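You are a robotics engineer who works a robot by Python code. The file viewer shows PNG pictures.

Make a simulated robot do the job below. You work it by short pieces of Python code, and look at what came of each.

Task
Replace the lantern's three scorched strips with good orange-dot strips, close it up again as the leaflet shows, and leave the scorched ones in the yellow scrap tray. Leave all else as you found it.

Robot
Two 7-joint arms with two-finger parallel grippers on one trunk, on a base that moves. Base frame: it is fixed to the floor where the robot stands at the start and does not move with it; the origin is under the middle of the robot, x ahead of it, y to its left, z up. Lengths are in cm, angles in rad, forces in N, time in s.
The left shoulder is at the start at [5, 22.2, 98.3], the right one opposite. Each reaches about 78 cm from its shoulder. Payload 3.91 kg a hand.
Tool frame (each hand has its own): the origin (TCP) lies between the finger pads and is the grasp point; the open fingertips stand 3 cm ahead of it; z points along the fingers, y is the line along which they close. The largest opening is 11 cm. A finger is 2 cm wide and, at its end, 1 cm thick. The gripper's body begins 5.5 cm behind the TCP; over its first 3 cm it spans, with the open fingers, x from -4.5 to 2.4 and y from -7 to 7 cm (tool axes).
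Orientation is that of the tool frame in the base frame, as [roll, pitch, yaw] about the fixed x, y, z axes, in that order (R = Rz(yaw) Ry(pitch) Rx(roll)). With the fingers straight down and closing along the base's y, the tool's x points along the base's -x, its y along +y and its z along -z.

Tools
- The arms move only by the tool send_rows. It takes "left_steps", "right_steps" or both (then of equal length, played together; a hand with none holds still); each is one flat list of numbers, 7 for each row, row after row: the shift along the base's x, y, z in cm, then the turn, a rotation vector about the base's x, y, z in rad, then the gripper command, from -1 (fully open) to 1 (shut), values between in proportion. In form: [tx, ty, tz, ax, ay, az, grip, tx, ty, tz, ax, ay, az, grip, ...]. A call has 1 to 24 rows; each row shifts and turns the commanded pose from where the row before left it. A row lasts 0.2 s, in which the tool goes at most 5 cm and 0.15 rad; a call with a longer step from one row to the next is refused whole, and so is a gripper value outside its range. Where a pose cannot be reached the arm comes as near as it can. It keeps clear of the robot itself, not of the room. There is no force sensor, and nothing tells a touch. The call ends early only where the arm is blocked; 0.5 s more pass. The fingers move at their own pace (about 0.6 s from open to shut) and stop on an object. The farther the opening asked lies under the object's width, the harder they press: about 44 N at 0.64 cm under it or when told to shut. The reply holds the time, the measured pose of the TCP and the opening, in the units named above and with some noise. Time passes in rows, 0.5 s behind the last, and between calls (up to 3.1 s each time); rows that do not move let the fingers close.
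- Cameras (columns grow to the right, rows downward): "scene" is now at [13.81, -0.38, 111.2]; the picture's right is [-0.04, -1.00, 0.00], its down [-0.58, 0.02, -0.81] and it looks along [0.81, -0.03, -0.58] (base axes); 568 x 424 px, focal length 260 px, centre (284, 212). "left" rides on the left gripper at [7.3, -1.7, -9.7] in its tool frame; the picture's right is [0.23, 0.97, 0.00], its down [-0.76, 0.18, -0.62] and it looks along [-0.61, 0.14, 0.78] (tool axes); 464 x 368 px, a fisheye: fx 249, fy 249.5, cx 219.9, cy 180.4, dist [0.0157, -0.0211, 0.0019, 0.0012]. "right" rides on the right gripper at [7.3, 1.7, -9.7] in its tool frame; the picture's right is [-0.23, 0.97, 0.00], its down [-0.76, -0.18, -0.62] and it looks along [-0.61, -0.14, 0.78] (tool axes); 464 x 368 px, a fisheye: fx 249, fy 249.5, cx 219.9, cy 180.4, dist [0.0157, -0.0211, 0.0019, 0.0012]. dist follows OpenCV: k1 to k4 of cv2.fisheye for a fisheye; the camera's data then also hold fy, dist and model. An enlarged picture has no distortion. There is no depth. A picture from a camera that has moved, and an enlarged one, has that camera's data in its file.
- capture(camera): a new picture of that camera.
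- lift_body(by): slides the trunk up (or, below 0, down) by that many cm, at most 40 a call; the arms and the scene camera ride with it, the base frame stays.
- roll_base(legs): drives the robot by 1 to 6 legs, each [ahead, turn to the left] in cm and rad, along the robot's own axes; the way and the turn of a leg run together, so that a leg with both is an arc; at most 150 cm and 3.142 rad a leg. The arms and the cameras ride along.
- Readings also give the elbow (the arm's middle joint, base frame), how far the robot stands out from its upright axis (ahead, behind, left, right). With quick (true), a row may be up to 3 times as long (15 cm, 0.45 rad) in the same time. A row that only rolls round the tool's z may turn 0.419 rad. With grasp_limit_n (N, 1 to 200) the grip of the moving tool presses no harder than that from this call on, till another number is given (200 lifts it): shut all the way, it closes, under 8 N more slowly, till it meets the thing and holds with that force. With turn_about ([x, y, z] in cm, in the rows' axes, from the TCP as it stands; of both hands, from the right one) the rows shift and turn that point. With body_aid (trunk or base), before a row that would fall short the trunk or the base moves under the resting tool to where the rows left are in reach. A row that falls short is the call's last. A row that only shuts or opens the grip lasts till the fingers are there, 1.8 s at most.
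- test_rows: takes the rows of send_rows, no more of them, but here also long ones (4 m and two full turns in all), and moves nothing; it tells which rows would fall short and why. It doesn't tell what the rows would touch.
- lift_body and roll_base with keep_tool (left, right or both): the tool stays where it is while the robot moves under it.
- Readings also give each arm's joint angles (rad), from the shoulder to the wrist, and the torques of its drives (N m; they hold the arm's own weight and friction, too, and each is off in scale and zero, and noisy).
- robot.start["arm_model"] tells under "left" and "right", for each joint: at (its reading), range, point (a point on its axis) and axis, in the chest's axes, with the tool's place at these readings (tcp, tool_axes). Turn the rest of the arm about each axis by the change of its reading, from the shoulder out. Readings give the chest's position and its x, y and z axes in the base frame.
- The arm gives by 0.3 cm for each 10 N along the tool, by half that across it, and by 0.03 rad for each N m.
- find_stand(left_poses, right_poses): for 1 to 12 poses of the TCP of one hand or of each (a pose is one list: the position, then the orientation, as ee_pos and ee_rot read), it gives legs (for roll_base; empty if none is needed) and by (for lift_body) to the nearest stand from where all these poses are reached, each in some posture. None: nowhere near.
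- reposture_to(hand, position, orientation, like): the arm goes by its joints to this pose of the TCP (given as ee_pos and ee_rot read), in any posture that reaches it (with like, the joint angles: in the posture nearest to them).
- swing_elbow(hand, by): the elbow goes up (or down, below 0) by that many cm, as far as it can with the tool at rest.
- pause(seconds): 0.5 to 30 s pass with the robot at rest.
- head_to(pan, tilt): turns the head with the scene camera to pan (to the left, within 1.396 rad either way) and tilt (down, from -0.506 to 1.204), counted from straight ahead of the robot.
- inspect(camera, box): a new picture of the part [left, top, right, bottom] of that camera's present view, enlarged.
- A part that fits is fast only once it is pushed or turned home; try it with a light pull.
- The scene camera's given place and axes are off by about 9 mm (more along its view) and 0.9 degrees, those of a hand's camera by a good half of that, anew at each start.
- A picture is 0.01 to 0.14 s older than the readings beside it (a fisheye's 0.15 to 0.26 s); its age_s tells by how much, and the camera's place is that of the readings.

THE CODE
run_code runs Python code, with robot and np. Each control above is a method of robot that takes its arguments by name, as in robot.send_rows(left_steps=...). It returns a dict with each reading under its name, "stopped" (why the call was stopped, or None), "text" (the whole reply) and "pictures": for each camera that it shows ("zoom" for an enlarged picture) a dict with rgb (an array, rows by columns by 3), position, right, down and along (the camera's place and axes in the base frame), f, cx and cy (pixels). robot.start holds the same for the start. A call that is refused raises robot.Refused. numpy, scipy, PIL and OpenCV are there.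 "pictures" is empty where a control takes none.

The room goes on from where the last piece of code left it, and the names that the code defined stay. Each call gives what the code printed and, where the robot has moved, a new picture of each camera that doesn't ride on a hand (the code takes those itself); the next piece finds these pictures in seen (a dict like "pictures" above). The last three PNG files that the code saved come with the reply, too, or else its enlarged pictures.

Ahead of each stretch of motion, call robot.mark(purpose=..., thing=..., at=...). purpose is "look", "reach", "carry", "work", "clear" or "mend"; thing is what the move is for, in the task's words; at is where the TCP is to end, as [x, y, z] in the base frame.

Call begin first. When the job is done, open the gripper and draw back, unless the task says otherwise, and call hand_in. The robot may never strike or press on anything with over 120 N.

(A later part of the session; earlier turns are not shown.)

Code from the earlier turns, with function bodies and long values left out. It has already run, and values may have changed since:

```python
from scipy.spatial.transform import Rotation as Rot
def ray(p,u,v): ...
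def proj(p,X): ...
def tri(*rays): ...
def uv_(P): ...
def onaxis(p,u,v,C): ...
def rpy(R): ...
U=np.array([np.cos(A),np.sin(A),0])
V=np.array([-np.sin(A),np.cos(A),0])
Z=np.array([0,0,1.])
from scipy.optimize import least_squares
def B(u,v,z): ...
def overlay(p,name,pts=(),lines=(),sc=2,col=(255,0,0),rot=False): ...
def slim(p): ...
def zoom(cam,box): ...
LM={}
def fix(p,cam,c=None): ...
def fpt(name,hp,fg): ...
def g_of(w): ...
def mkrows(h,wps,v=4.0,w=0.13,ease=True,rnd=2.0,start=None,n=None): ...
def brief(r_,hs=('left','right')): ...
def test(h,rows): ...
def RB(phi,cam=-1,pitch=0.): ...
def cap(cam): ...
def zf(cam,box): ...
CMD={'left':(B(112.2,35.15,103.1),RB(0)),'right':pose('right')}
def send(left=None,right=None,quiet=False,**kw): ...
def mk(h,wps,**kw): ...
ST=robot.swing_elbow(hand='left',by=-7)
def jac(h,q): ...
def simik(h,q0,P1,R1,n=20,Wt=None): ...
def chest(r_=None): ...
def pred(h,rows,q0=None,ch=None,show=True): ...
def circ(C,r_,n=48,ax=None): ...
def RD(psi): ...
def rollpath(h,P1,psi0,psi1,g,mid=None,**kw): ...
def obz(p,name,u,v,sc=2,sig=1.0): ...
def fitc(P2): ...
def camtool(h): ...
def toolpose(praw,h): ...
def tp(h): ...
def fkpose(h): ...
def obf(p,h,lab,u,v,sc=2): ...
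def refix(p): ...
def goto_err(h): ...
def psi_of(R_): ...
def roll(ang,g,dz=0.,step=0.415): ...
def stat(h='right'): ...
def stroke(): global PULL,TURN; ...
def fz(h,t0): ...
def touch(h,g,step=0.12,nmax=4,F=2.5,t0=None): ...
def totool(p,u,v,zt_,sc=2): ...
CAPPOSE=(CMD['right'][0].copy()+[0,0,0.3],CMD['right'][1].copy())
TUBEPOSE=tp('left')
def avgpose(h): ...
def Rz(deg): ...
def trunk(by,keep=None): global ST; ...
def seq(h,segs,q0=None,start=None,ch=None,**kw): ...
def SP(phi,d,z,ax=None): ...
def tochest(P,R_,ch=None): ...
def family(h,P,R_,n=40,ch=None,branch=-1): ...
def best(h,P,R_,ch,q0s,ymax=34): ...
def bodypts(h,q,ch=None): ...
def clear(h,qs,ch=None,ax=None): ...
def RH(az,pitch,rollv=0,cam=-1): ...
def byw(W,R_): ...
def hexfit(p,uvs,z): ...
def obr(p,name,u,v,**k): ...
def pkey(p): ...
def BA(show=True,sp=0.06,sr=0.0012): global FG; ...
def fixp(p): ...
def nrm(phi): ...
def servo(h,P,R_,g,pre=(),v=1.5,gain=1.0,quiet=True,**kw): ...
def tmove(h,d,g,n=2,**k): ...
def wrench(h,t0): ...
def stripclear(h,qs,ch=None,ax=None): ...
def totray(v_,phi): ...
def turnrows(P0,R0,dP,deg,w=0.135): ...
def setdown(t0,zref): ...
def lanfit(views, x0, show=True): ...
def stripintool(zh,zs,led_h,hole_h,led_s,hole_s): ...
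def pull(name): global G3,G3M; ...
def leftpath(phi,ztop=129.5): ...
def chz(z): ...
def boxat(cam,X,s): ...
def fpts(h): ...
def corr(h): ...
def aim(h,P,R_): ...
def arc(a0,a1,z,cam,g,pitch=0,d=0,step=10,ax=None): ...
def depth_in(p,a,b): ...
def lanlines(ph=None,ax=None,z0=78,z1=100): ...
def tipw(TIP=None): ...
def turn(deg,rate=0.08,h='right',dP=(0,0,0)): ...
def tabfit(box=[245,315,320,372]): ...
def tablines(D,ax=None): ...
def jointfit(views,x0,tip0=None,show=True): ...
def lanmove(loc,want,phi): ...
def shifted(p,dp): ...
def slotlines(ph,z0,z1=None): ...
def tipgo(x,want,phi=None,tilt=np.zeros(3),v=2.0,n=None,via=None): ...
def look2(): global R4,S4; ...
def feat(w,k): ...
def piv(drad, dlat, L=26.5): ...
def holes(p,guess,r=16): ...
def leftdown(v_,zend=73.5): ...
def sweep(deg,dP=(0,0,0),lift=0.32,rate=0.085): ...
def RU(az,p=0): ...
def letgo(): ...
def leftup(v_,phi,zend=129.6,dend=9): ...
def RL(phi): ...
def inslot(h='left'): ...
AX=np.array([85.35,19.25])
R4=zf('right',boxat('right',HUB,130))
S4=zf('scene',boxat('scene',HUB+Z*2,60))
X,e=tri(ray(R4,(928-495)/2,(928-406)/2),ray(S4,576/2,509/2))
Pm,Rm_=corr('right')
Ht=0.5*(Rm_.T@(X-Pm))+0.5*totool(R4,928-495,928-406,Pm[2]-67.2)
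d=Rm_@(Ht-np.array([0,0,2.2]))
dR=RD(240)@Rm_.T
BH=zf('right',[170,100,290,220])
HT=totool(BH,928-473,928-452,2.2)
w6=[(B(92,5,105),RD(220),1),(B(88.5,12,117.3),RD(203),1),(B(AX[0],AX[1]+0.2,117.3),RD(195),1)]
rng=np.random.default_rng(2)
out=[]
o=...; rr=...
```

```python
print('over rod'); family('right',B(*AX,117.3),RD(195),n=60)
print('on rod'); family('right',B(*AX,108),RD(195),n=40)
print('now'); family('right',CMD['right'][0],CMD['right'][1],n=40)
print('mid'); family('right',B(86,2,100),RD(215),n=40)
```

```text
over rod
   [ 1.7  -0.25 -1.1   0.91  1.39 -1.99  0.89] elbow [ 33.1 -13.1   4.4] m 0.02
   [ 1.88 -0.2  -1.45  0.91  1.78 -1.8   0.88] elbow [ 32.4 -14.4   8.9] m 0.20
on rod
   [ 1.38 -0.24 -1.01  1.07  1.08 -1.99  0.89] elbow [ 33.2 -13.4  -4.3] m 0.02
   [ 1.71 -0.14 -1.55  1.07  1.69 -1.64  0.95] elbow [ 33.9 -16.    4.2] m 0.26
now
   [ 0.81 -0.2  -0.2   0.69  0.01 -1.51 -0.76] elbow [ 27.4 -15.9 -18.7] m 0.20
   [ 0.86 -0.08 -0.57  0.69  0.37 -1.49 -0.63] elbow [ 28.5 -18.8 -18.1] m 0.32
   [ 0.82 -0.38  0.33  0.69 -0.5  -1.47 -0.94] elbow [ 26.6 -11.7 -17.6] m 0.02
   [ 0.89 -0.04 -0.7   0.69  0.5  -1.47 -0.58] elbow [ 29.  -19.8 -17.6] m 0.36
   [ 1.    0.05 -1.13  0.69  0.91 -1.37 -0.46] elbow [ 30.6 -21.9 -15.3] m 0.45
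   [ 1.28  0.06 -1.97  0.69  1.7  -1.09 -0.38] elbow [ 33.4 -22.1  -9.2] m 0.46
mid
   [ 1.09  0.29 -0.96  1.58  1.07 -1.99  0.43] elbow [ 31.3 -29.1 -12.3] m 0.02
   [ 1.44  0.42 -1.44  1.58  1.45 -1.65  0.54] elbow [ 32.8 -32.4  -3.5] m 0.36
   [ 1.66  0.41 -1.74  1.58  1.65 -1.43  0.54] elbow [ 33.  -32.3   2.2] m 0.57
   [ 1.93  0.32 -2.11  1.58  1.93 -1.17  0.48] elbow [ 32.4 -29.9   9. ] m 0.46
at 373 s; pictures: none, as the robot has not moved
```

```python
ST=robot.swing_elbow(hand='right',by=9); print(brief(ST,('right',)))
rr=mk('right',w6,v=4,w=0.12); o=pred('right',rr); print(clear('right',o['qs'][:-3]),o['qs'][:,5].min()); tr_=test('right',np.vstack([rr,[[0,0,-3,0,0,0,1]]*3])); print(tr_)
if o['margin']>0.1 and tr_.startswith('every'):
    send(right=rr)
```

```text
t 375.5 stopped None
 right uvz [94.775  0.745 79.02 ] z-axis [-0.001 -0.004 -1.   ] x-axis [-0.493 -0.87   0.004] w 1.97 q [ 1.32  0.03 -2.09  0.66  1.84 -1.05 -0.43] tq [ 9.98 -0.77  5.16 -1.17  0.   -0.06 -0.18] elbow [ 73.1 -12.4 112.1]
right rows 14: q end [ 2.09 -0.22 -1.87  0.9   2.23 -1.59  0.77] margin 0.18 (j2) maxdq 0.15 elbow v -16.3..-4.7 z>=113.6 end [ 69.8  -4.7 134.3] wrist v<=19.3 err 0.00
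lantern 3.6 lowest 76.5 wall 34.8 -1.5898097742447366
every row is in reach
t 378.6 stopped None
 right uvz [ 85.498  19.194 117.24 ] z-axis [-0.004  0.004 -1.   ] x-axis [-0.965 -0.262  0.003] w 1.97 q [ 2.11 -0.22 -1.91  0.9   2.26 -1.57  0.77] tq [ 8.09  3.42  5.98 -2.62  0.14  0.1  -0.13] elbow [ 69.6  -4.6 134.7]
  meas-cmd right [ 0.148 -0.256 -0.06 ] [3.652 4.093 3.786]
at 379 s; pictures: scene
```

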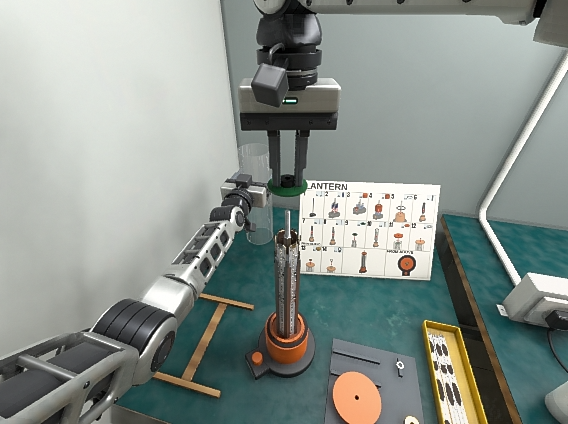

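```python
ROD=B(*AX,109.47)
def holew(): P_,R_=tp('right'); return P_+R_@HT
R4=zf('right',[160,50,300,190]); overlay(R4,'a.png',[ROD,holew()],rot=True)
S4=zf('scene',[245,165,335,255]); overlay(S4,'b.png',[ROD,holew()])
```

```text
at 379 s; pictures: a.png, b.png
```

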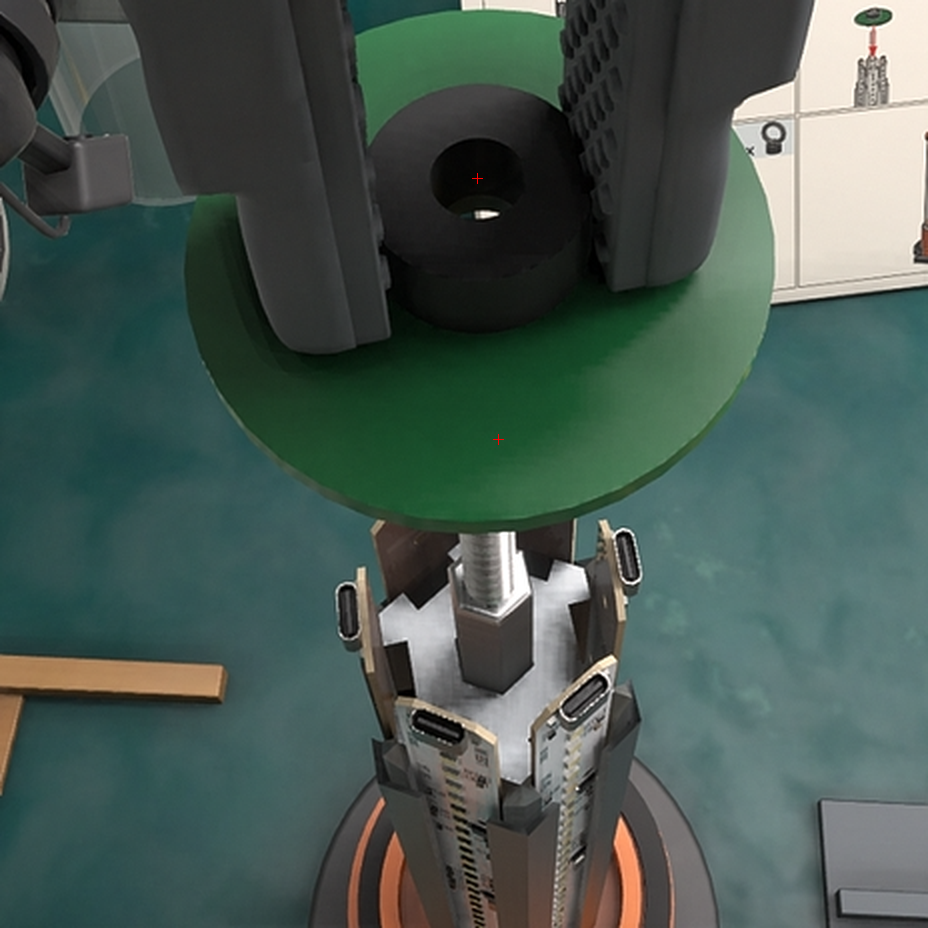

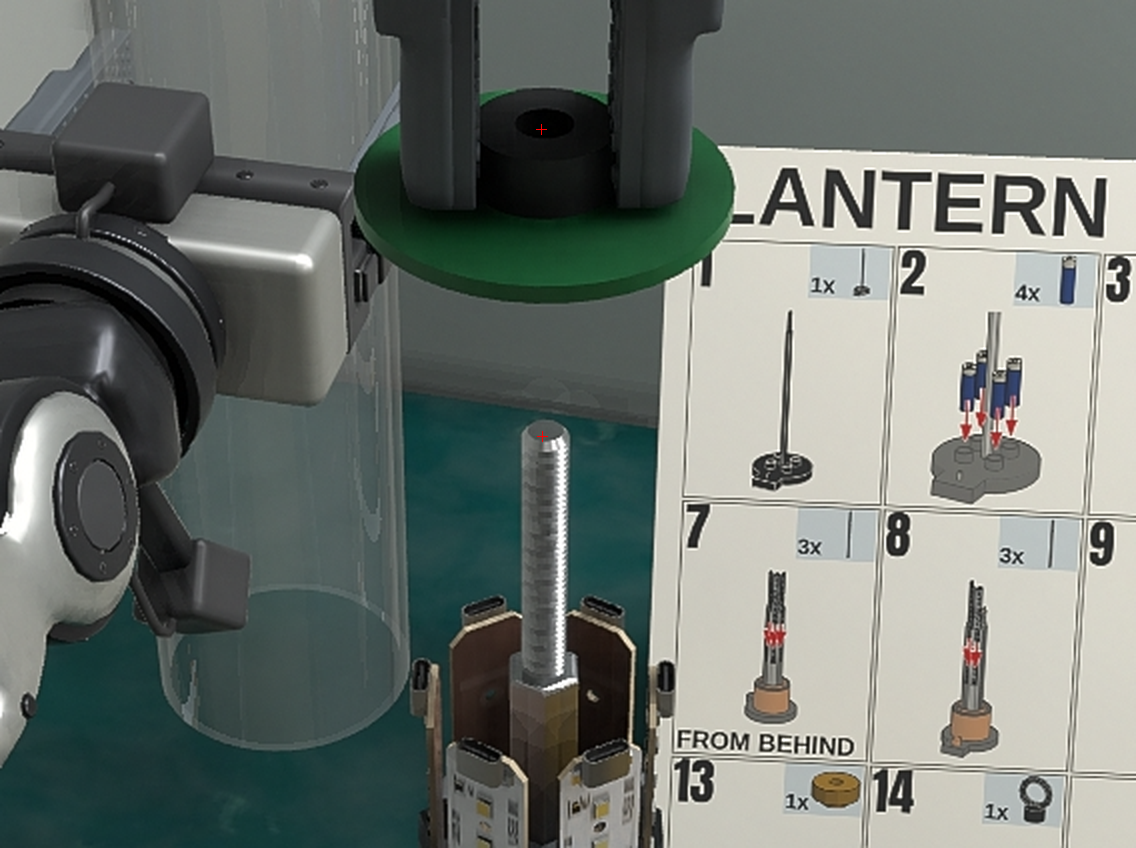

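```python
def topfit(views,x0,hole0,ztool,show=True,sz=0.1):
    """views: (pic,{feature:(u,v)},hole (u,v) or None, rotated?)"""
    nv=len(views)
    def f(x):
        r=[]
        for j,(p,d,h,rot) in enumerate(views):
            dp=x[7+3*j:10+3*j]
            for X,a,s in [(feat(x,k),a,0.02 if k=='rod' else 0.05) for k,a in d.items()]+([(x[4:7],h,0.015)] if h else []):
                a=(928-a[0],928-a[1]) if rot else a
                r+=list((proj(p,X-dp)*2-a)/2/p['f']*np.linalg.norm(X-p['position'])/s)
            r+=list(dp/(0.08 if p['cam']=='scene' else 0.18))
            if p['cam']=='right':
                P_,R_=toolpose(p['raw'],'right'); r.append(((R_.T@(x[4:7]-dp-P_))[2]-ztool)/sz)
        return np.r_[r,x[3]/0.06]
    s=least_squares(f,np.r_[x0,0,hole0,np.zeros(3*nv)]); x=s.x; d=x[4:7]-B(x[0],x[1],109.47+x[3])
    cov=np.linalg.inv(s.jac.T@s.jac); G=np.zeros((2,len(x))); G[0,4:7]=U; G[0,0]=-1; G[1,4:7]=V; G[1,1]=-1
    if show: print('axis',x[:2],'phi %.1f dz %.2f'%(x[2],x[3]),'hole-rod',uv_(d),'sd',np.sqrt(np.diag(G@cov@G.T)),'shifts',[uv_(x[7+3*j:10+3*j]) for j in range(nv)],'max',np.abs(s.fun).max().round(1))
    return x,d
x,d=topfit([(S4,{('u',-1):(421,673),('u',0):(477,751),('u',1):(607,752),('u',2):(667,674),('u',3):(602,607),('u',-2):(484,606),'rod':(545,430)},(544,123),False),
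            (R4,{('u',-1):(347,613),('u',0):(438,727),('u',1):(588,695),('u',2):(627,558)},(477,178),True)],[*AX,-15],holew(),2.2)
AX=x[:2].copy(); PH=x[2]
Pm,Rm_=corr('right'); print('tool z',uv_(Rm_[:,2]), 'rod in tool (pose only)',Rm_.T@(B(*AX,109.47)-Pm))
```

```text
axis [85.318 19.272] phi -17.3 dz 0.05 hole-rod [ 0.114 -0.014  5.681] sd [0.054 0.02 ] shifts [array([-0.008,  0.022, -0.069]), array([ 0.003, -0.116, -0.016])] max 3.1
tool z [-0.003  0.006 -1.   ] rod in tool (pose only) [ 0.075 -0.038  7.825]
at 379 s; pictures: none, as the robot has not moved
```

```python
robot.mark(purpose='work',thing='set the green board on the rod',at=list(B(*AX,107.7)))
send(right=mk('right',[(CMD['right'][0]-d*[1,1,0]-Z*4.1,None,1)],n=4),quiet=True); stat('right')
robot.pause(seconds=0.5)
R4=zf('right',[160,50,300,190]); overlay(R4,'a.png',[holew()],rot=True)
S4=zf('scene',[250,185,330,255]); overlay(S4,'b.png',[holew()])
```

```text
[ 85.417  19.295 113.209] cmd [ 85.236  19.464 113.2  ] psi -164.7 -165.0 tq [8.99, 3.19, 6.04, -2.66, 0.14, 0.0, -0.09] w 1.97 q7 0.815
at 380 s; pictures: scene, a.png, b.png
```

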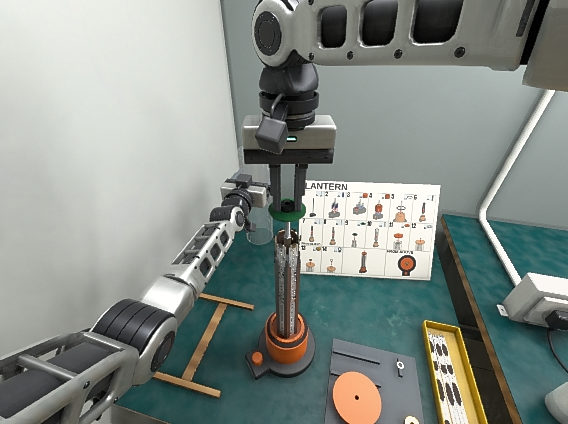

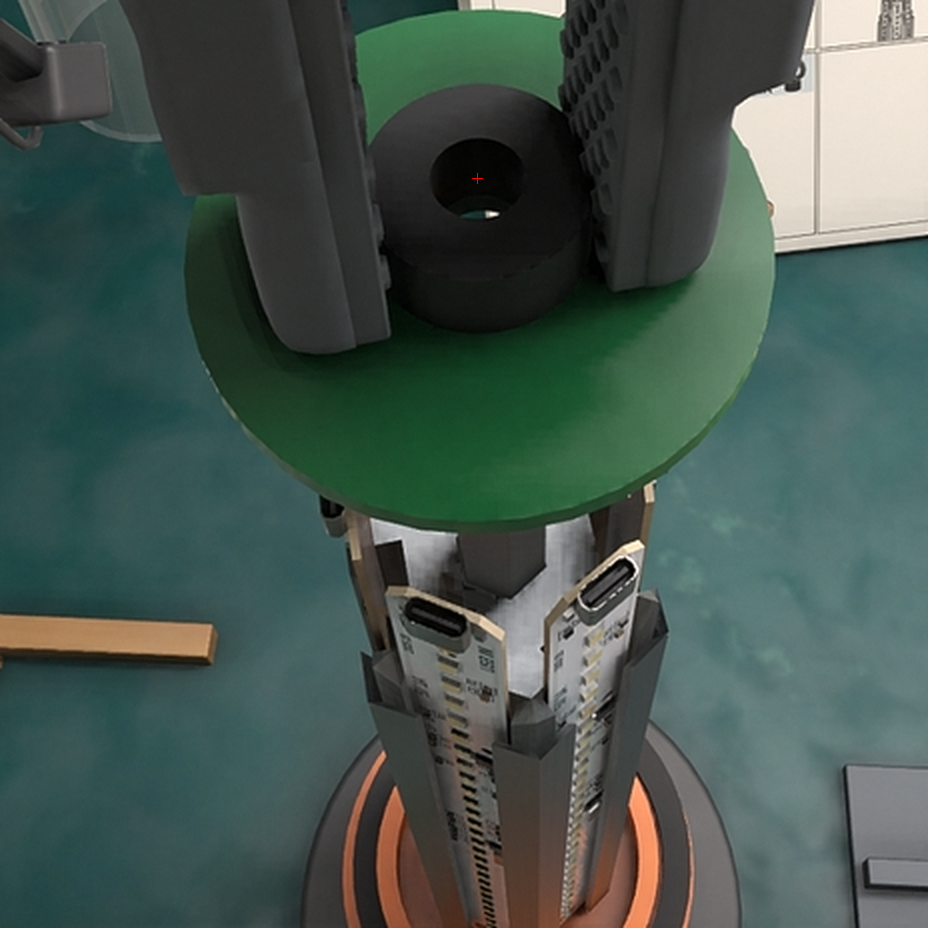

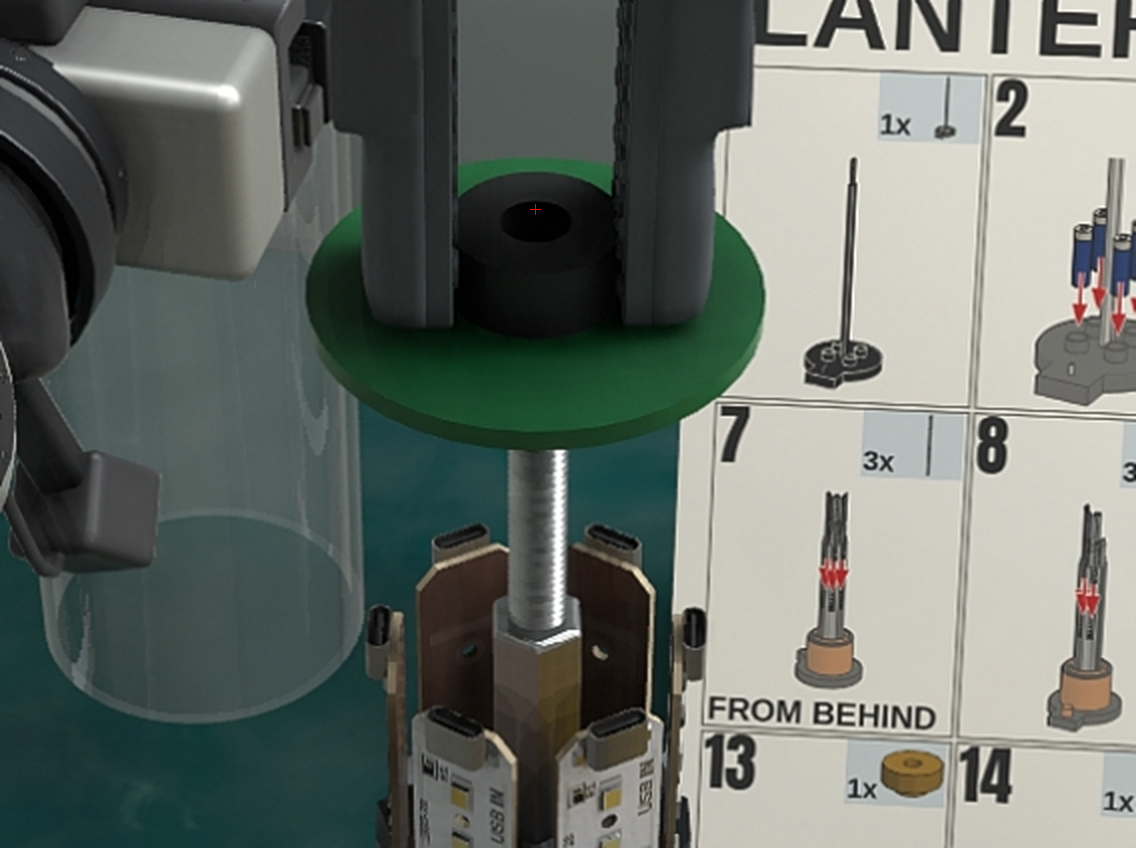

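```python
x,d=topfit([(S4,{('u',-1):(379,625),('u',0):(455,722),('u',1):(619,722),('u',2):(694,627),('u',3):(614,537),('u',-2):(461,537)},(536,221),False),
            (R4,{('u',0):(436,617),('u',1):(609,585)},(477,178),True)],[*AX,PH],holew(),2.2)
t0=np.array(ST['right_joint torques'])
c=-0.5*d*[1,1,0]
if np.linalg.norm(d[:2])<0.15:
    send(right=[[*(c-Z*0.4),0,0,0,1],[0,0,-0.4,0,0,0,1]],quiet=True); print('F',np.round(wrench('right',t0),1),fz('right',t0)); stat('right')
    R4=zf('right',[190,100,270,180]); overlay(R4,'a.png',rot=True)
```

```text
axis [85.477 19.245] phi -16.8 dz -0.01 hole-rod [-0.064  0.034  1.52 ] sd [0.065 0.025] shifts [array([0.027, 0.009, 0.022]), array([-0.135, -0.044, -0.049])] max 0.7
F [-1.7 -0.5 -2.2] 2.960185127172868
[ 85.524  19.227 112.341] cmd [ 85.268  19.447 112.4  ] psi -164.7 -165.0 tq [8.07, 2.56, 5.96, -1.47, 0.39, -0.15, -0.06] w 1.97 q7 0.822
at 381 s; pictures: scene, a.png
```

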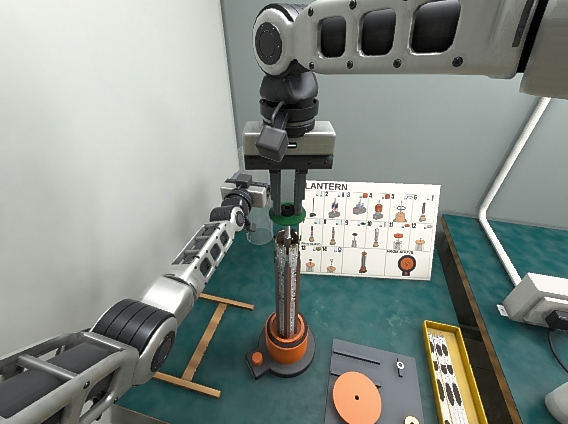

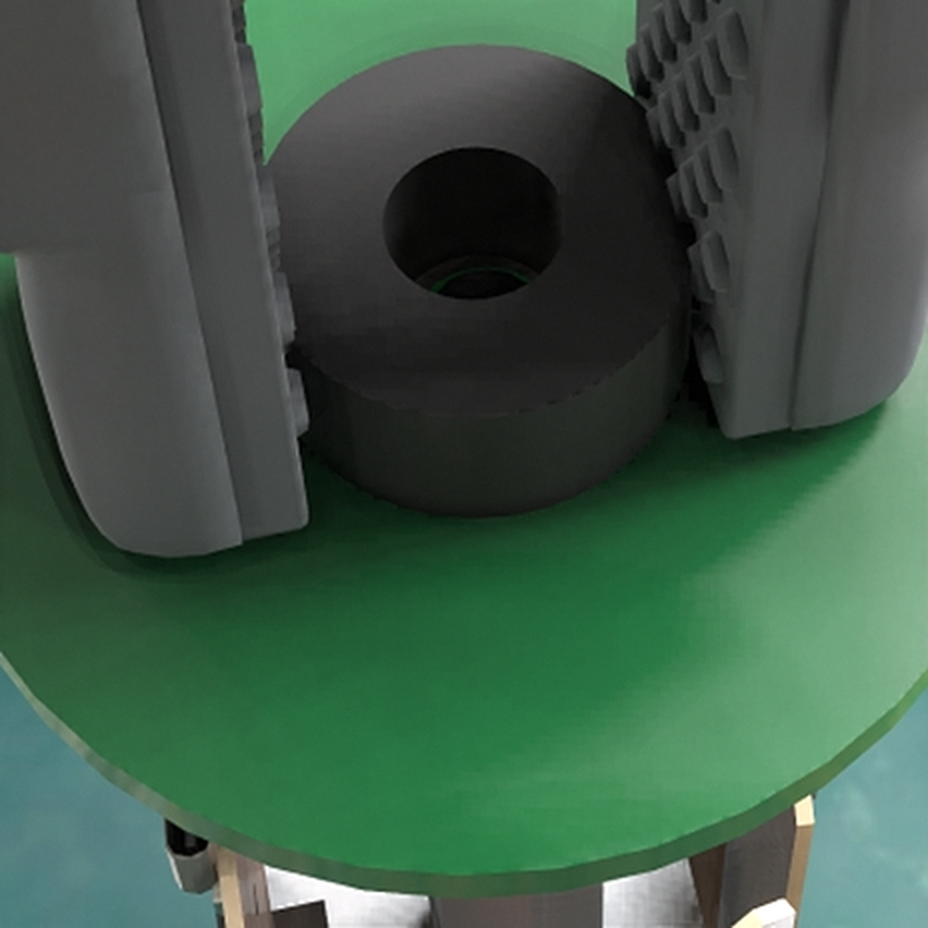

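```python
send(right=[[*(U*0.03-Z*0.25),0,0,0,1],[0,0,-0.25,0,0,0,1]],quiet=True); print('F',np.round(wrench('right',t0),1),fz('right',t0)); stat('right')
robot.pause(seconds=0.5)
R4=zf('right',[190,100,270,180]); overlay(R4,'a.png',rot=True)
```

```text
F [-2.1 -0.3 -1.9] 2.8127407679975356
[ 85.439  19.201 111.987] cmd [ 85.298  19.447 111.9  ] psi -164.6 -165.0 tq [8.04, 2.36, 6.18, -1.55, 0.38, -0.23, -0.01] w 1.97 q7 0.826
at 382 s; pictures: scene, a.png
```

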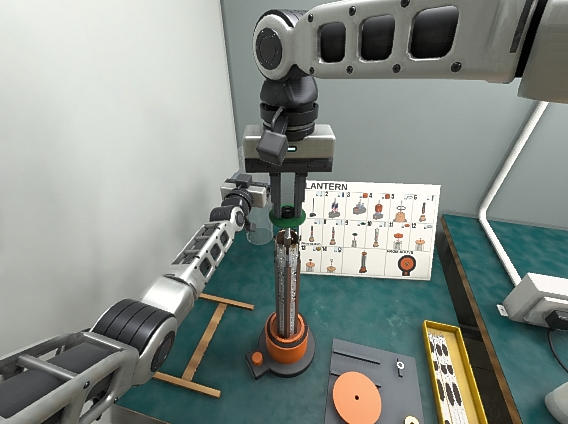

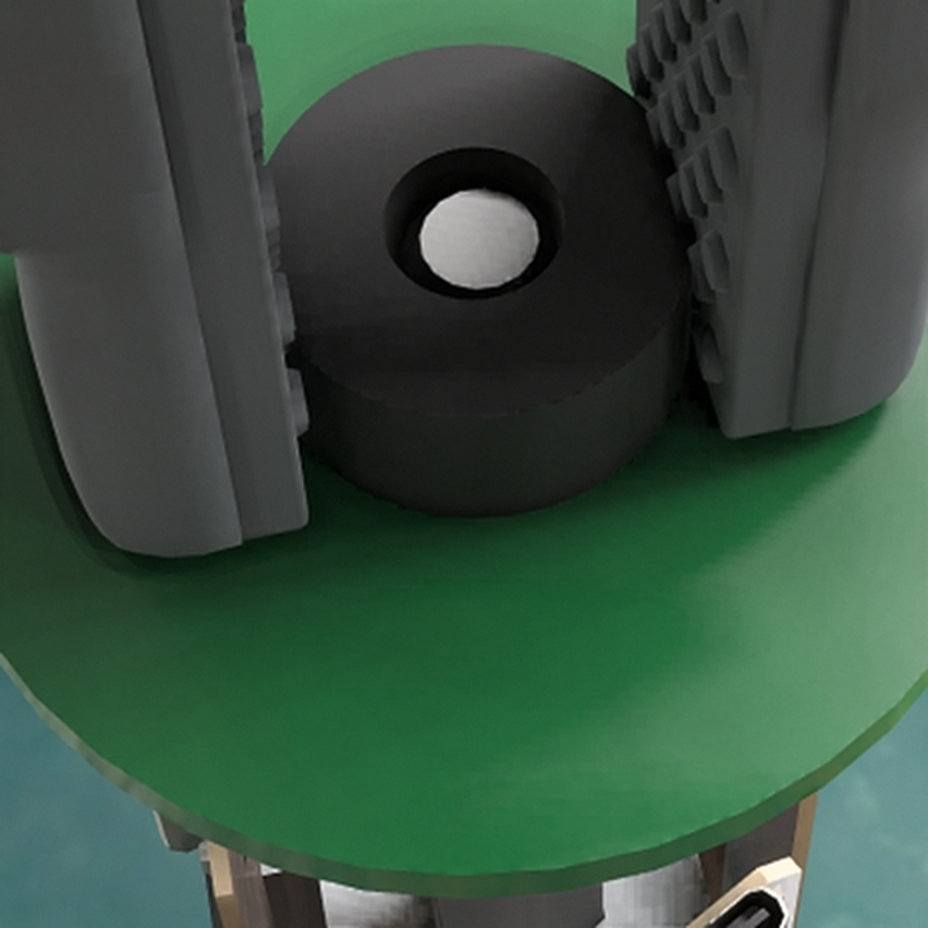

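```python
send(right=mk('right',[(CMD['right'][0]-Z*3.8+U*0.02,None,1)],n=5),quiet=True); print('F',np.round(wrench('right',t0),1)); stat('right')
t1=np.array(ST['right_joint torques'])
touch('right',1,step=0.2,nmax=4,F=5,t0=t1)
S4=zf('scene',[250,200,330,270]); overlay(S4,'b.png',[B(*AX,105.5)],[circ(B(*AX,105.5),1.02)])
```

```text
F [ 0.1 -0.9 -1.3]
[ 85.403  19.054 107.991] cmd [ 85.318  19.447 108.1  ] psi -164.6 -165.0 tq [8.77, 1.62, 6.16, -2.15, 0.04, 0.13, -0.02] w 1.97 q7 0.838
z 107.82 cmd 107.9 F -0.4
z 107.83 cmd 107.7 F 0.1
z 107.83 cmd 107.5 F 5.7
at 385 s; pictures: scene, b.png
```

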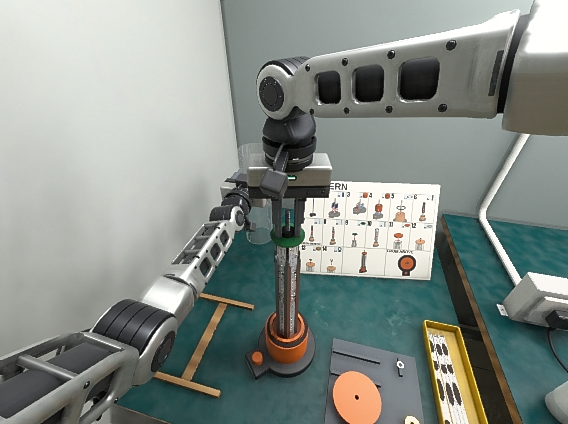

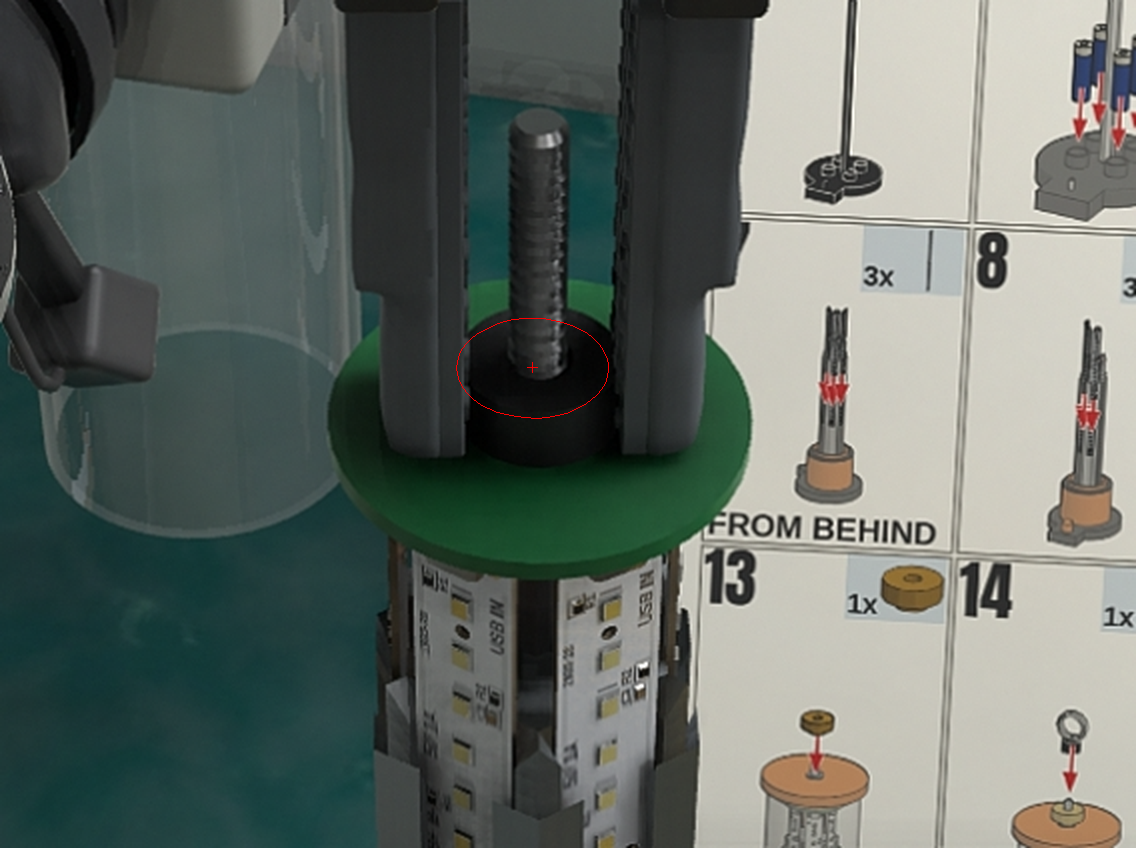

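```python
C_=B(*AX,0); print('rod top - hub top',onaxis(S4,538/2,122/2,C_)[0][2]-onaxis(S4,541/2,355/2,C_)[0][2],'before',LM['rod4'][2]-LM['hub4'][2])
print('CAPPOSE',uv_(CAPPOSE[0]),psi_of(CAPPOSE[1]),'TUBEPOSE',uv_(TUBEPOSE[0]))
P0=CMD['right'][0]
wr7=[(P0+Z*6.3,None,g_of(3.6)),(B(81,7,112),RD(188),g_of(7)),(B(77.9,2.4,92),RD(180),-1),(B(77.7,2.2,77),None,-1)]
rr=mk('right',wr7,v=4,w=0.12); o=pred('right',rr); print(test('right',rr))
wl7=[(B(109,34,106),RH(-4,0),1),(B(101,31,124),RH(-20,0),1),(B(93,25,133.8),RH(-37,0),1),(SP(-45,0.6,133.8)-V*0.15,RB(-45),1)]
rl=mk('left',wl7,v=3.5,w=0.1); o=pred('left',rl); print(np.round(o['el'][::2],1).tolist()); print(test('left',rl))
o=pred('left',[[0,0,-3,0,0,0,1]]*12,q0=o['q'])
```

```text
rod top - hub top 3.888467342605864 before 3.918627295082615
CAPPOSE [77.7   2.   70.16] 180.0 TUBEPOSE [83.874 19.616 97.968]
right rows 16: q end [ 1.57  0.12 -2.49  1.58  1.56 -0.64  1.47] margin 0.07 (j3) maxdq 0.19 elbow v -19.9..-5.5 z>=119.0 end [ 74.2 -15.4 119. ] wrist v<=19.0 err 0.00
every row is in reach
left rows 17: q end [ 0.94  0.2  -0.04  2.21  0.91 -1.46  0.1 ] margin 0.31 (j4) maxdq 0.20 elbow v 33.8..38.8 z>=97.1 end [ 69.2  37.1 105.1] wrist v<=37.6 err 0.00
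[[64.9, 34.5, 99.2], [62.8, 33.8, 97.2], [62.6, 35.1, 97.2], [63.6, 36.6, 98.3], [65.4, 38.0, 100.5], [67.0, 38.7, 102.5], [69.0, 38.7, 105.3], [69.2, 37.9, 105.4], [69.2, 37.1, 105.1]]
every row is in reach
left rows 12: q end [-0.1   0.19 -0.07  1.98  1.4  -0.69 -1.11] margin 0.19 (j4) maxdq 0.16 elbow v 36.8..37.1 z>=91.3 end [43.5 36.8 91.3] wrist v<=33.1 err 0.00
at 385 s; pictures: scene
```

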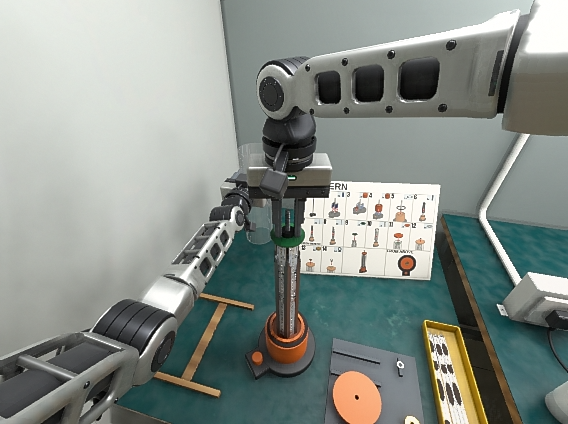

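```python
robot.mark(purpose='clear',thing='green board on the lantern',at=list(P0+Z*6.3))
send(right=[[0,0,0.2,0,0,0,g_of(3.4)],[0,0,0,0,0,0,g_of(3.4)]],quiet=True)
rr=mk('right',wr7,v=4,w=0.12); rl=mk('left',wl7,v=3.3,w=0.1)
robot.mark(purpose='carry',thing='clear tube over the lantern',at=list(SP(-45,0.6,133.8)))
send(left=np.vstack([np.tile([0,0,0,0,0,0,1.],(2,1)),rl]),right=rr)
```

```text
t 390.1 stopped None
 left uvz [ 84.91   19.595 133.62 ] z-axis [ 0.712 -0.703 -0.003] x-axis [-0.005 -0.001 -1.   ] w 8.63 q [ 0.94  0.18 -0.03  2.21  0.9  -1.48  0.1 ] tq [12.65 -0.55  3.2   0.77 -0.12  1.36  0.12] elbow [ 69.5  36.6 105.1]
 right uvz [77.982  1.91  76.79 ] z-axis [ 0.006  0.003 -1.   ] x-axis [-1.    -0.012 -0.006] w 10.96 q [ 1.36  0.3  -2.17  1.57  1.31 -0.92  1.42] tq [ 7.78 -0.71  6.7   1.72  0.09  0.07 -0.13] elbow [ 72.6 -20.4 113.6]
  meas-cmd left [ 0.016  0.049 -0.18 ] [-0.723  4.741  6.398]
  meas-cmd right [ 0.282 -0.29  -0.21 ] [ 2.627 -5.985 11.6  ]
at 390 s; pictures: scene
```

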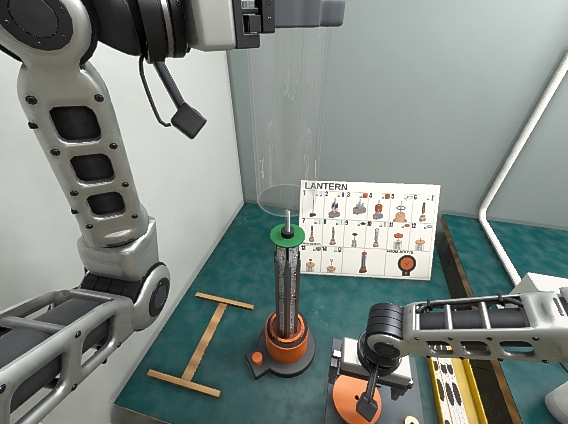

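```python
TB=np.array([22.1,0,0.6])
def tubew(): P_,R_=tp('left'); return P_+R_@TB,R_
Cb,Rl_=tubew(); print(uv_(Cb),uv_(Rl_[:,0]))
S4=zf('scene',[225,150,350,265]); overlay(S4,'b.png',[B(*AX,109.47)],[circ(Cb,4.33)])
RC=cap('right'); overlay(RC,'a.png',[],[circ(B(*AX,75.9),4.9),circ(B(77.7,2,68),4.95)],rot=True)
```

```text
[ 85.367  19.069 111.704] [-0.004  0.001 -1.   ]
at 390 s; pictures: b.png, a.png
```

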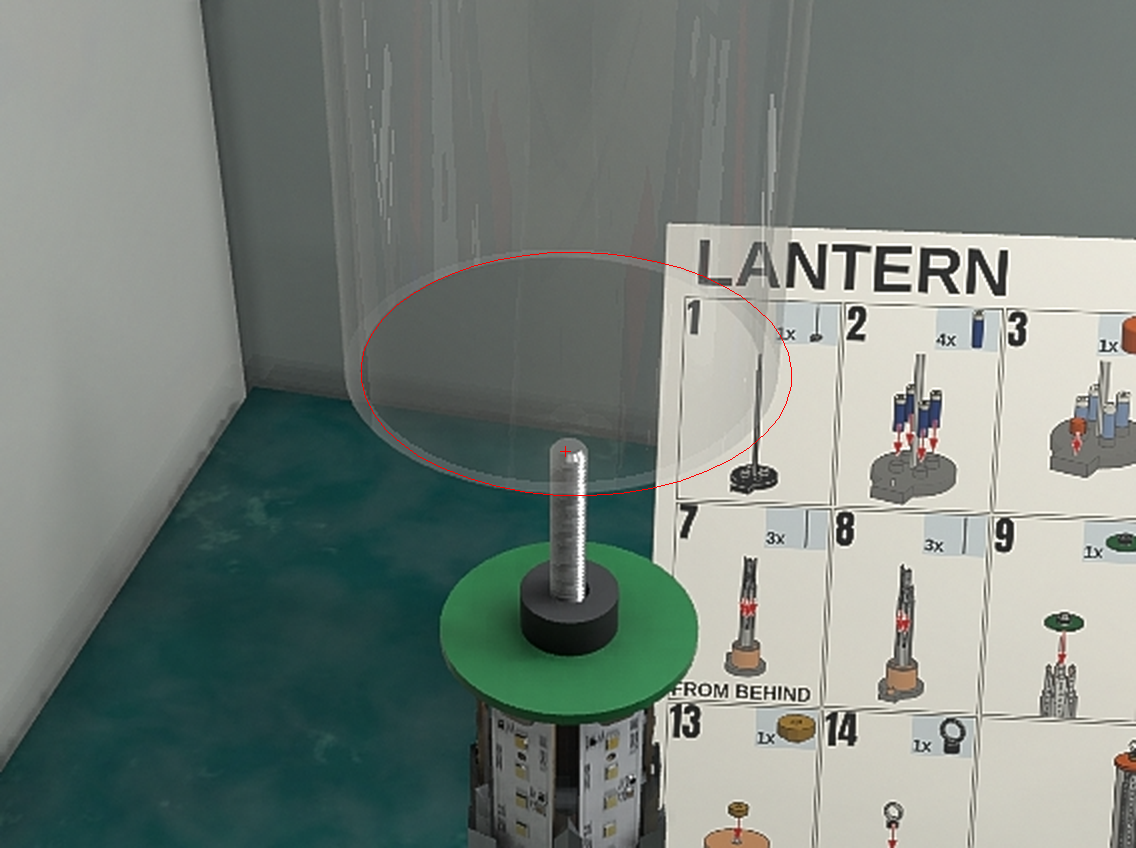

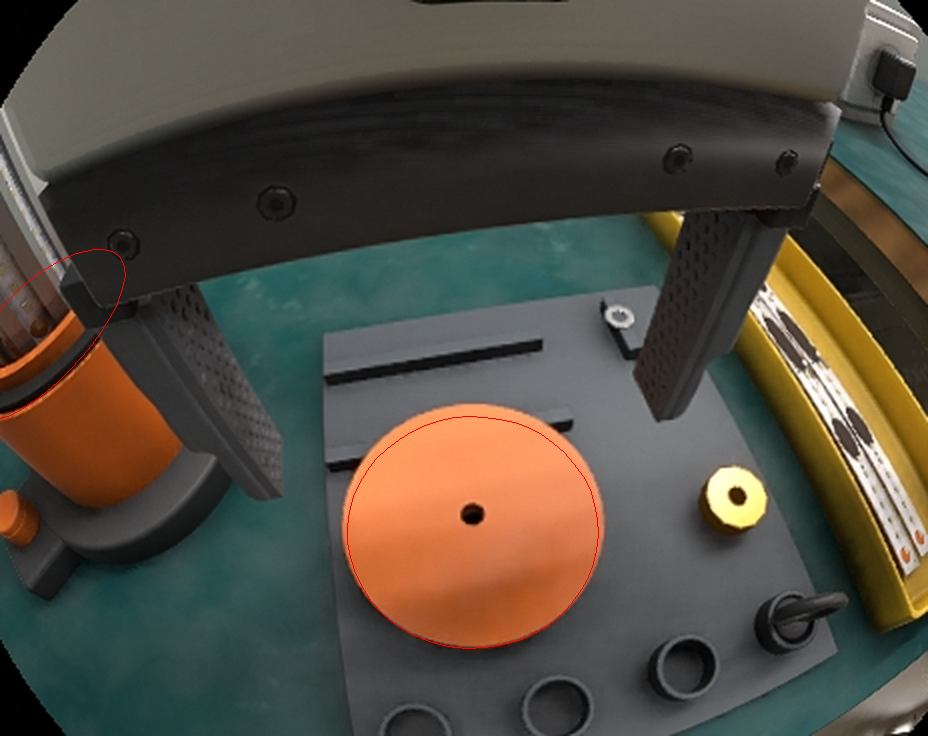

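```python
robot.mark(purpose='work',thing='set the clear tube on the housing',at=list(SP(-45,0.6,97.95)))
P0=CMD['left'][0]
rl=mk('left',[(P0-V*0.1-Z*8,None,1),(P0-V*0.15-Z*34.2,None,1)],v=2.8); print(test('left',rl))
send(left=rl)
```

```text
every row is in reach
t 393.4 stopped None
 left uvz [84.726 19.7   99.41 ] z-axis [ 0.712 -0.702 -0.002] x-axis [-0.004 -0.001 -1.   ] w 8.63 q [-0.09  0.17 -0.05  2.03  1.31 -0.73 -1.02] tq [7.65 0.1  2.28 6.38 0.76 0.51 0.2 ] elbow [43.9 36.6 91.3]
  meas-cmd left [-0.168  0.304 -0.19 ] [-0.88   3.693  7.398]
at 393 s; pictures: scene
```

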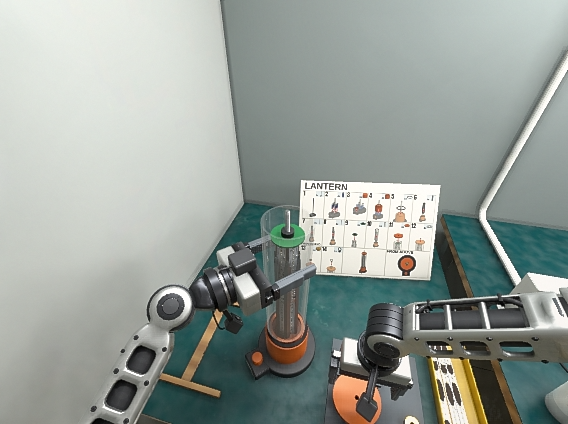

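```python
Cb,Rl_=tubew(); print(uv_(Cb),uv_(Rl_[:,0]))
S4=zf('scene',[250,297,324,352]); overlay(S4,'b.png')
R4=zf('right',[385,125,464,240]); overlay(R4,'a.png',rot=True)
```

```text
[85.29  19.102 77.359] [-0.005 -0.002 -1.   ]
at 393 s; pictures: b.png, a.png
```

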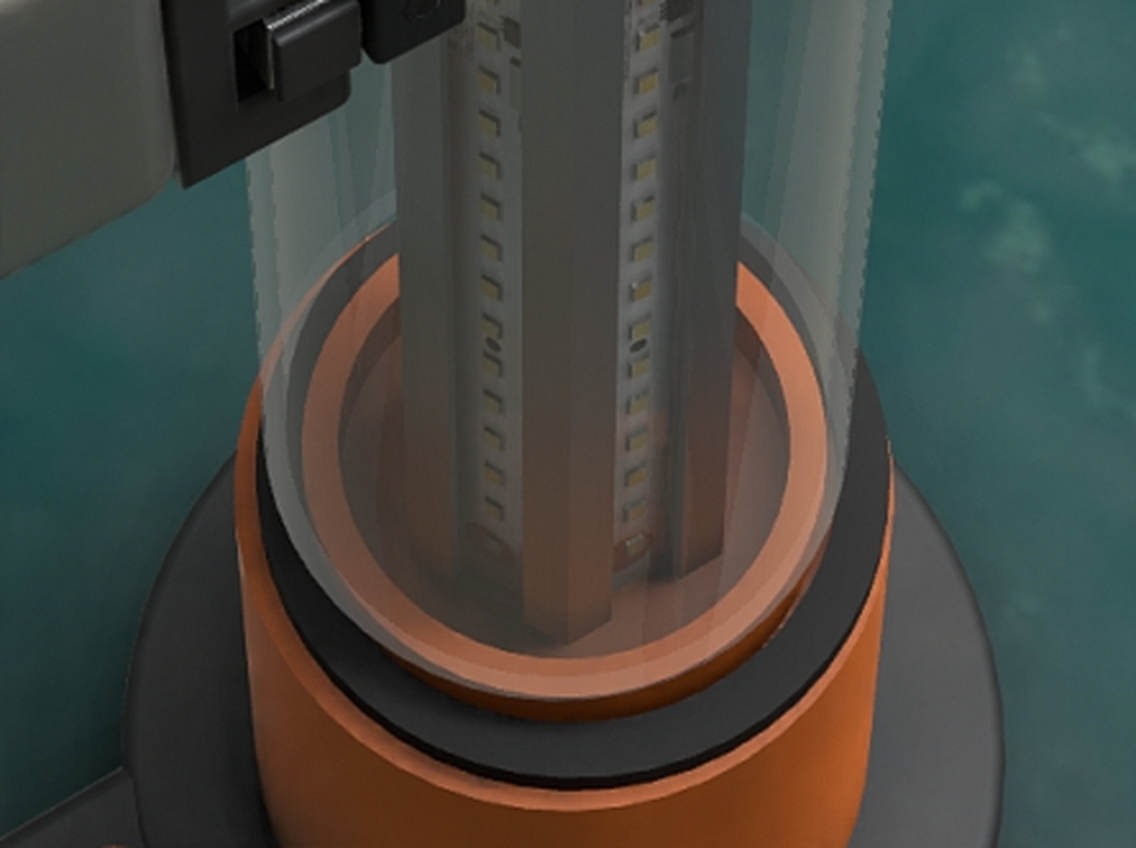

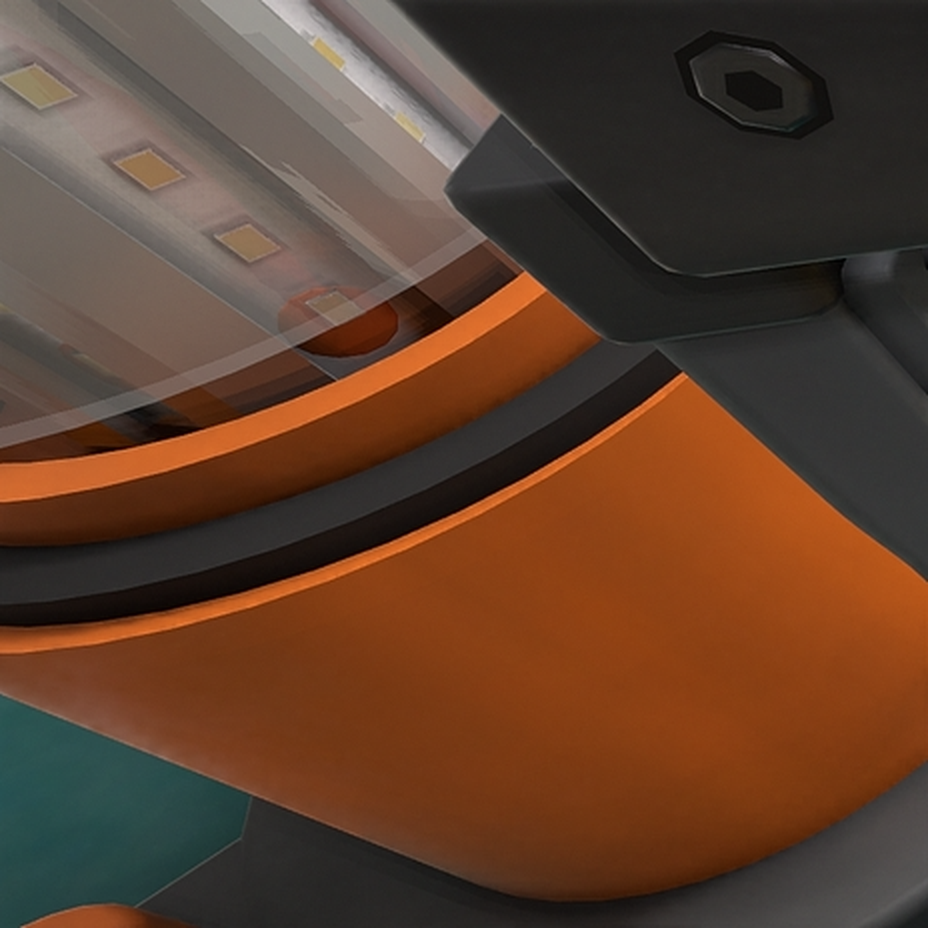

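```python
def cdist(p,C,r_,uvs,rot=False):
    out=[]
    q=proj(p,np.array(circ(C,r_,n=720)))*2
    for a in uvs:
        a=np.array((928-a[0],928-a[1]) if rot else a,float); k=np.argmin(np.linalg.norm(q-a,axis=1)); t=q[(k+1)%720]-q[k-1]; t/=np.linalg.norm(t); out.append((a-q[k])@[t[1],-t[0]])
    return np.array(out)/2/p['f']*np.linalg.norm(C-p['position'])
lipS=[(302,445),(826,445),(565,697),(700,652),(790,560)]; tubS=[(262,430),(848,440),(555,700),(300,560),(400,668),(715,645)]
lipR=[(0,502),(150,470),(300,420),(430,360),(545,290)]; tubR=[(0,447),(150,402),(280,352),(400,293),(485,237)]
def f(x):
    L=B(x[0],x[1],x[2]); T=B(x[3],x[4],x[5]); Rs=shifted(R4,x[7:10])
    return np.r_[cdist(S4,L,x[6],lipS)/.03,cdist(S4,T,4.33,tubS)/.04,cdist(Rs,L,x[6],lipR,True)/.02,cdist(Rs,T,4.33,tubR,True)/.02,x[7:10]/.2,(x[:2]-AX)/.15,(x[5]-77.35)/.2]
s=least_squares(f,[*AX,76.5,85.3,19.3,77.35,3.92,0,0,0],diff_step=1e-4,x_scale=0.1); x=s.x; print(np.round(x,2),np.abs(s.fun).max(),'tube-lip',x[3:6]-x[:3])
overlay(S4,'b.png',[],[circ(B(*x[:3]),x[6]),circ(B(*x[3:6]),4.33)])
```

```text
[85.39 19.29 76.75 85.26 19.38 77.7   3.91 -0.01  0.37 -0.21] 3.964150431938269 tube-lip [-0.123  0.085  0.947]
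at 393 s; pictures: b.png
```

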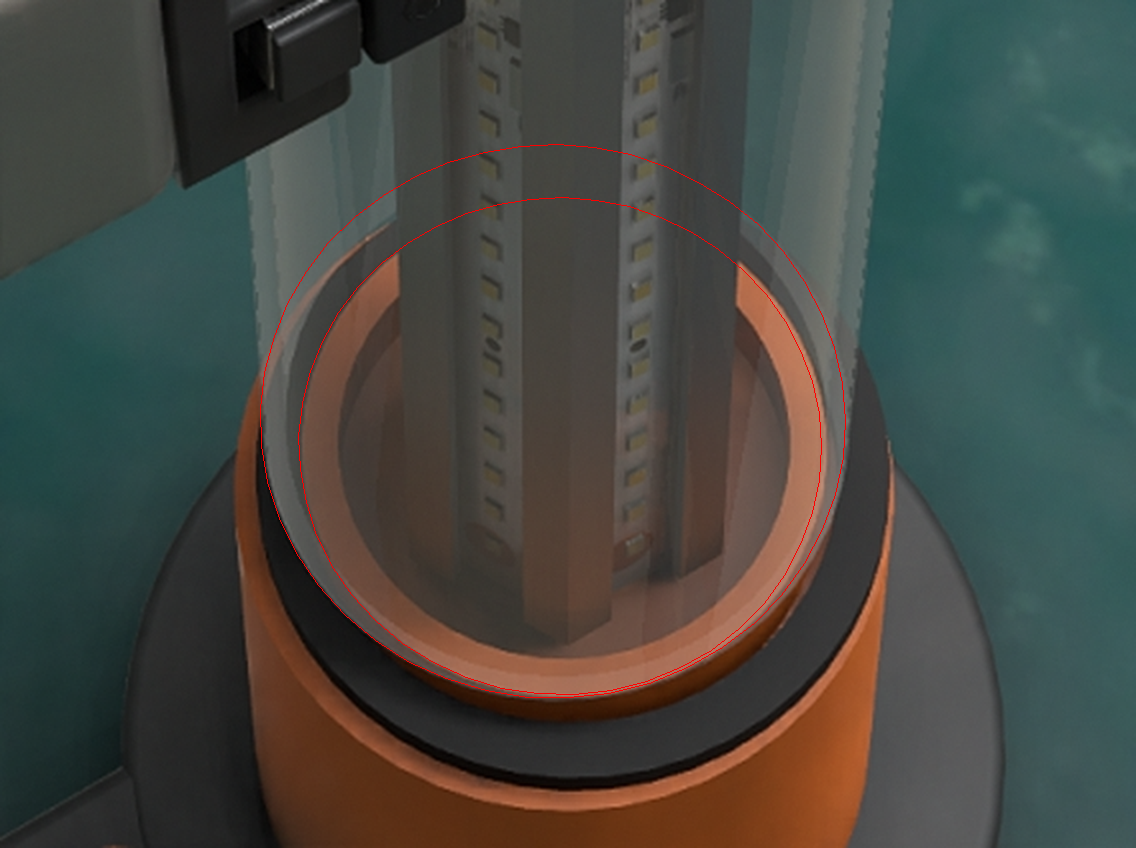

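```python
P0=CMD['left'][0]
send(left=mk('left',[(P0+U*0.11-V*0.13-Z*0.7,None,1)],n=2),quiet=True); t0=np.array(ST['left_joint torques']); stat('left')
S4=zf('scene',[250,297,324,352]); overlay(S4,'c.png')
send(left=[[0,0,-0.25,0,0,0,1]]*2,quiet=True); print('F',np.round(wrench('left',t0),1),fz('left',t0)); stat('left')
robot.pause(seconds=0.5)
S4=zf('scene',[250,297,324,352]); overlay(S4,'b.png')
R4=zf('right',[385,125,464,240]); overlay(R4,'a.png',rot=True)
```

```text
[85.027 19.302 98.767] cmd [85.004 19.266 98.9  ] psi -172.9 145.0 tq [6.85, 0.06, 2.63, 6.35, 0.97, 0.46, 0.16] w 8.63 q7 -1.051
F [ 0.4 -0.2 -0.6] -0.47383980926317093
[85.104 19.461 98.298] cmd [85.004 19.266 98.4  ] psi -167.4 145.0 tq [6.61, -0.76, 2.44, 6.72, 0.9, 0.57, 0.17] w 8.63 q7 -1.077
at 395 s; pictures: scene, c.png, b.png, a.png
```

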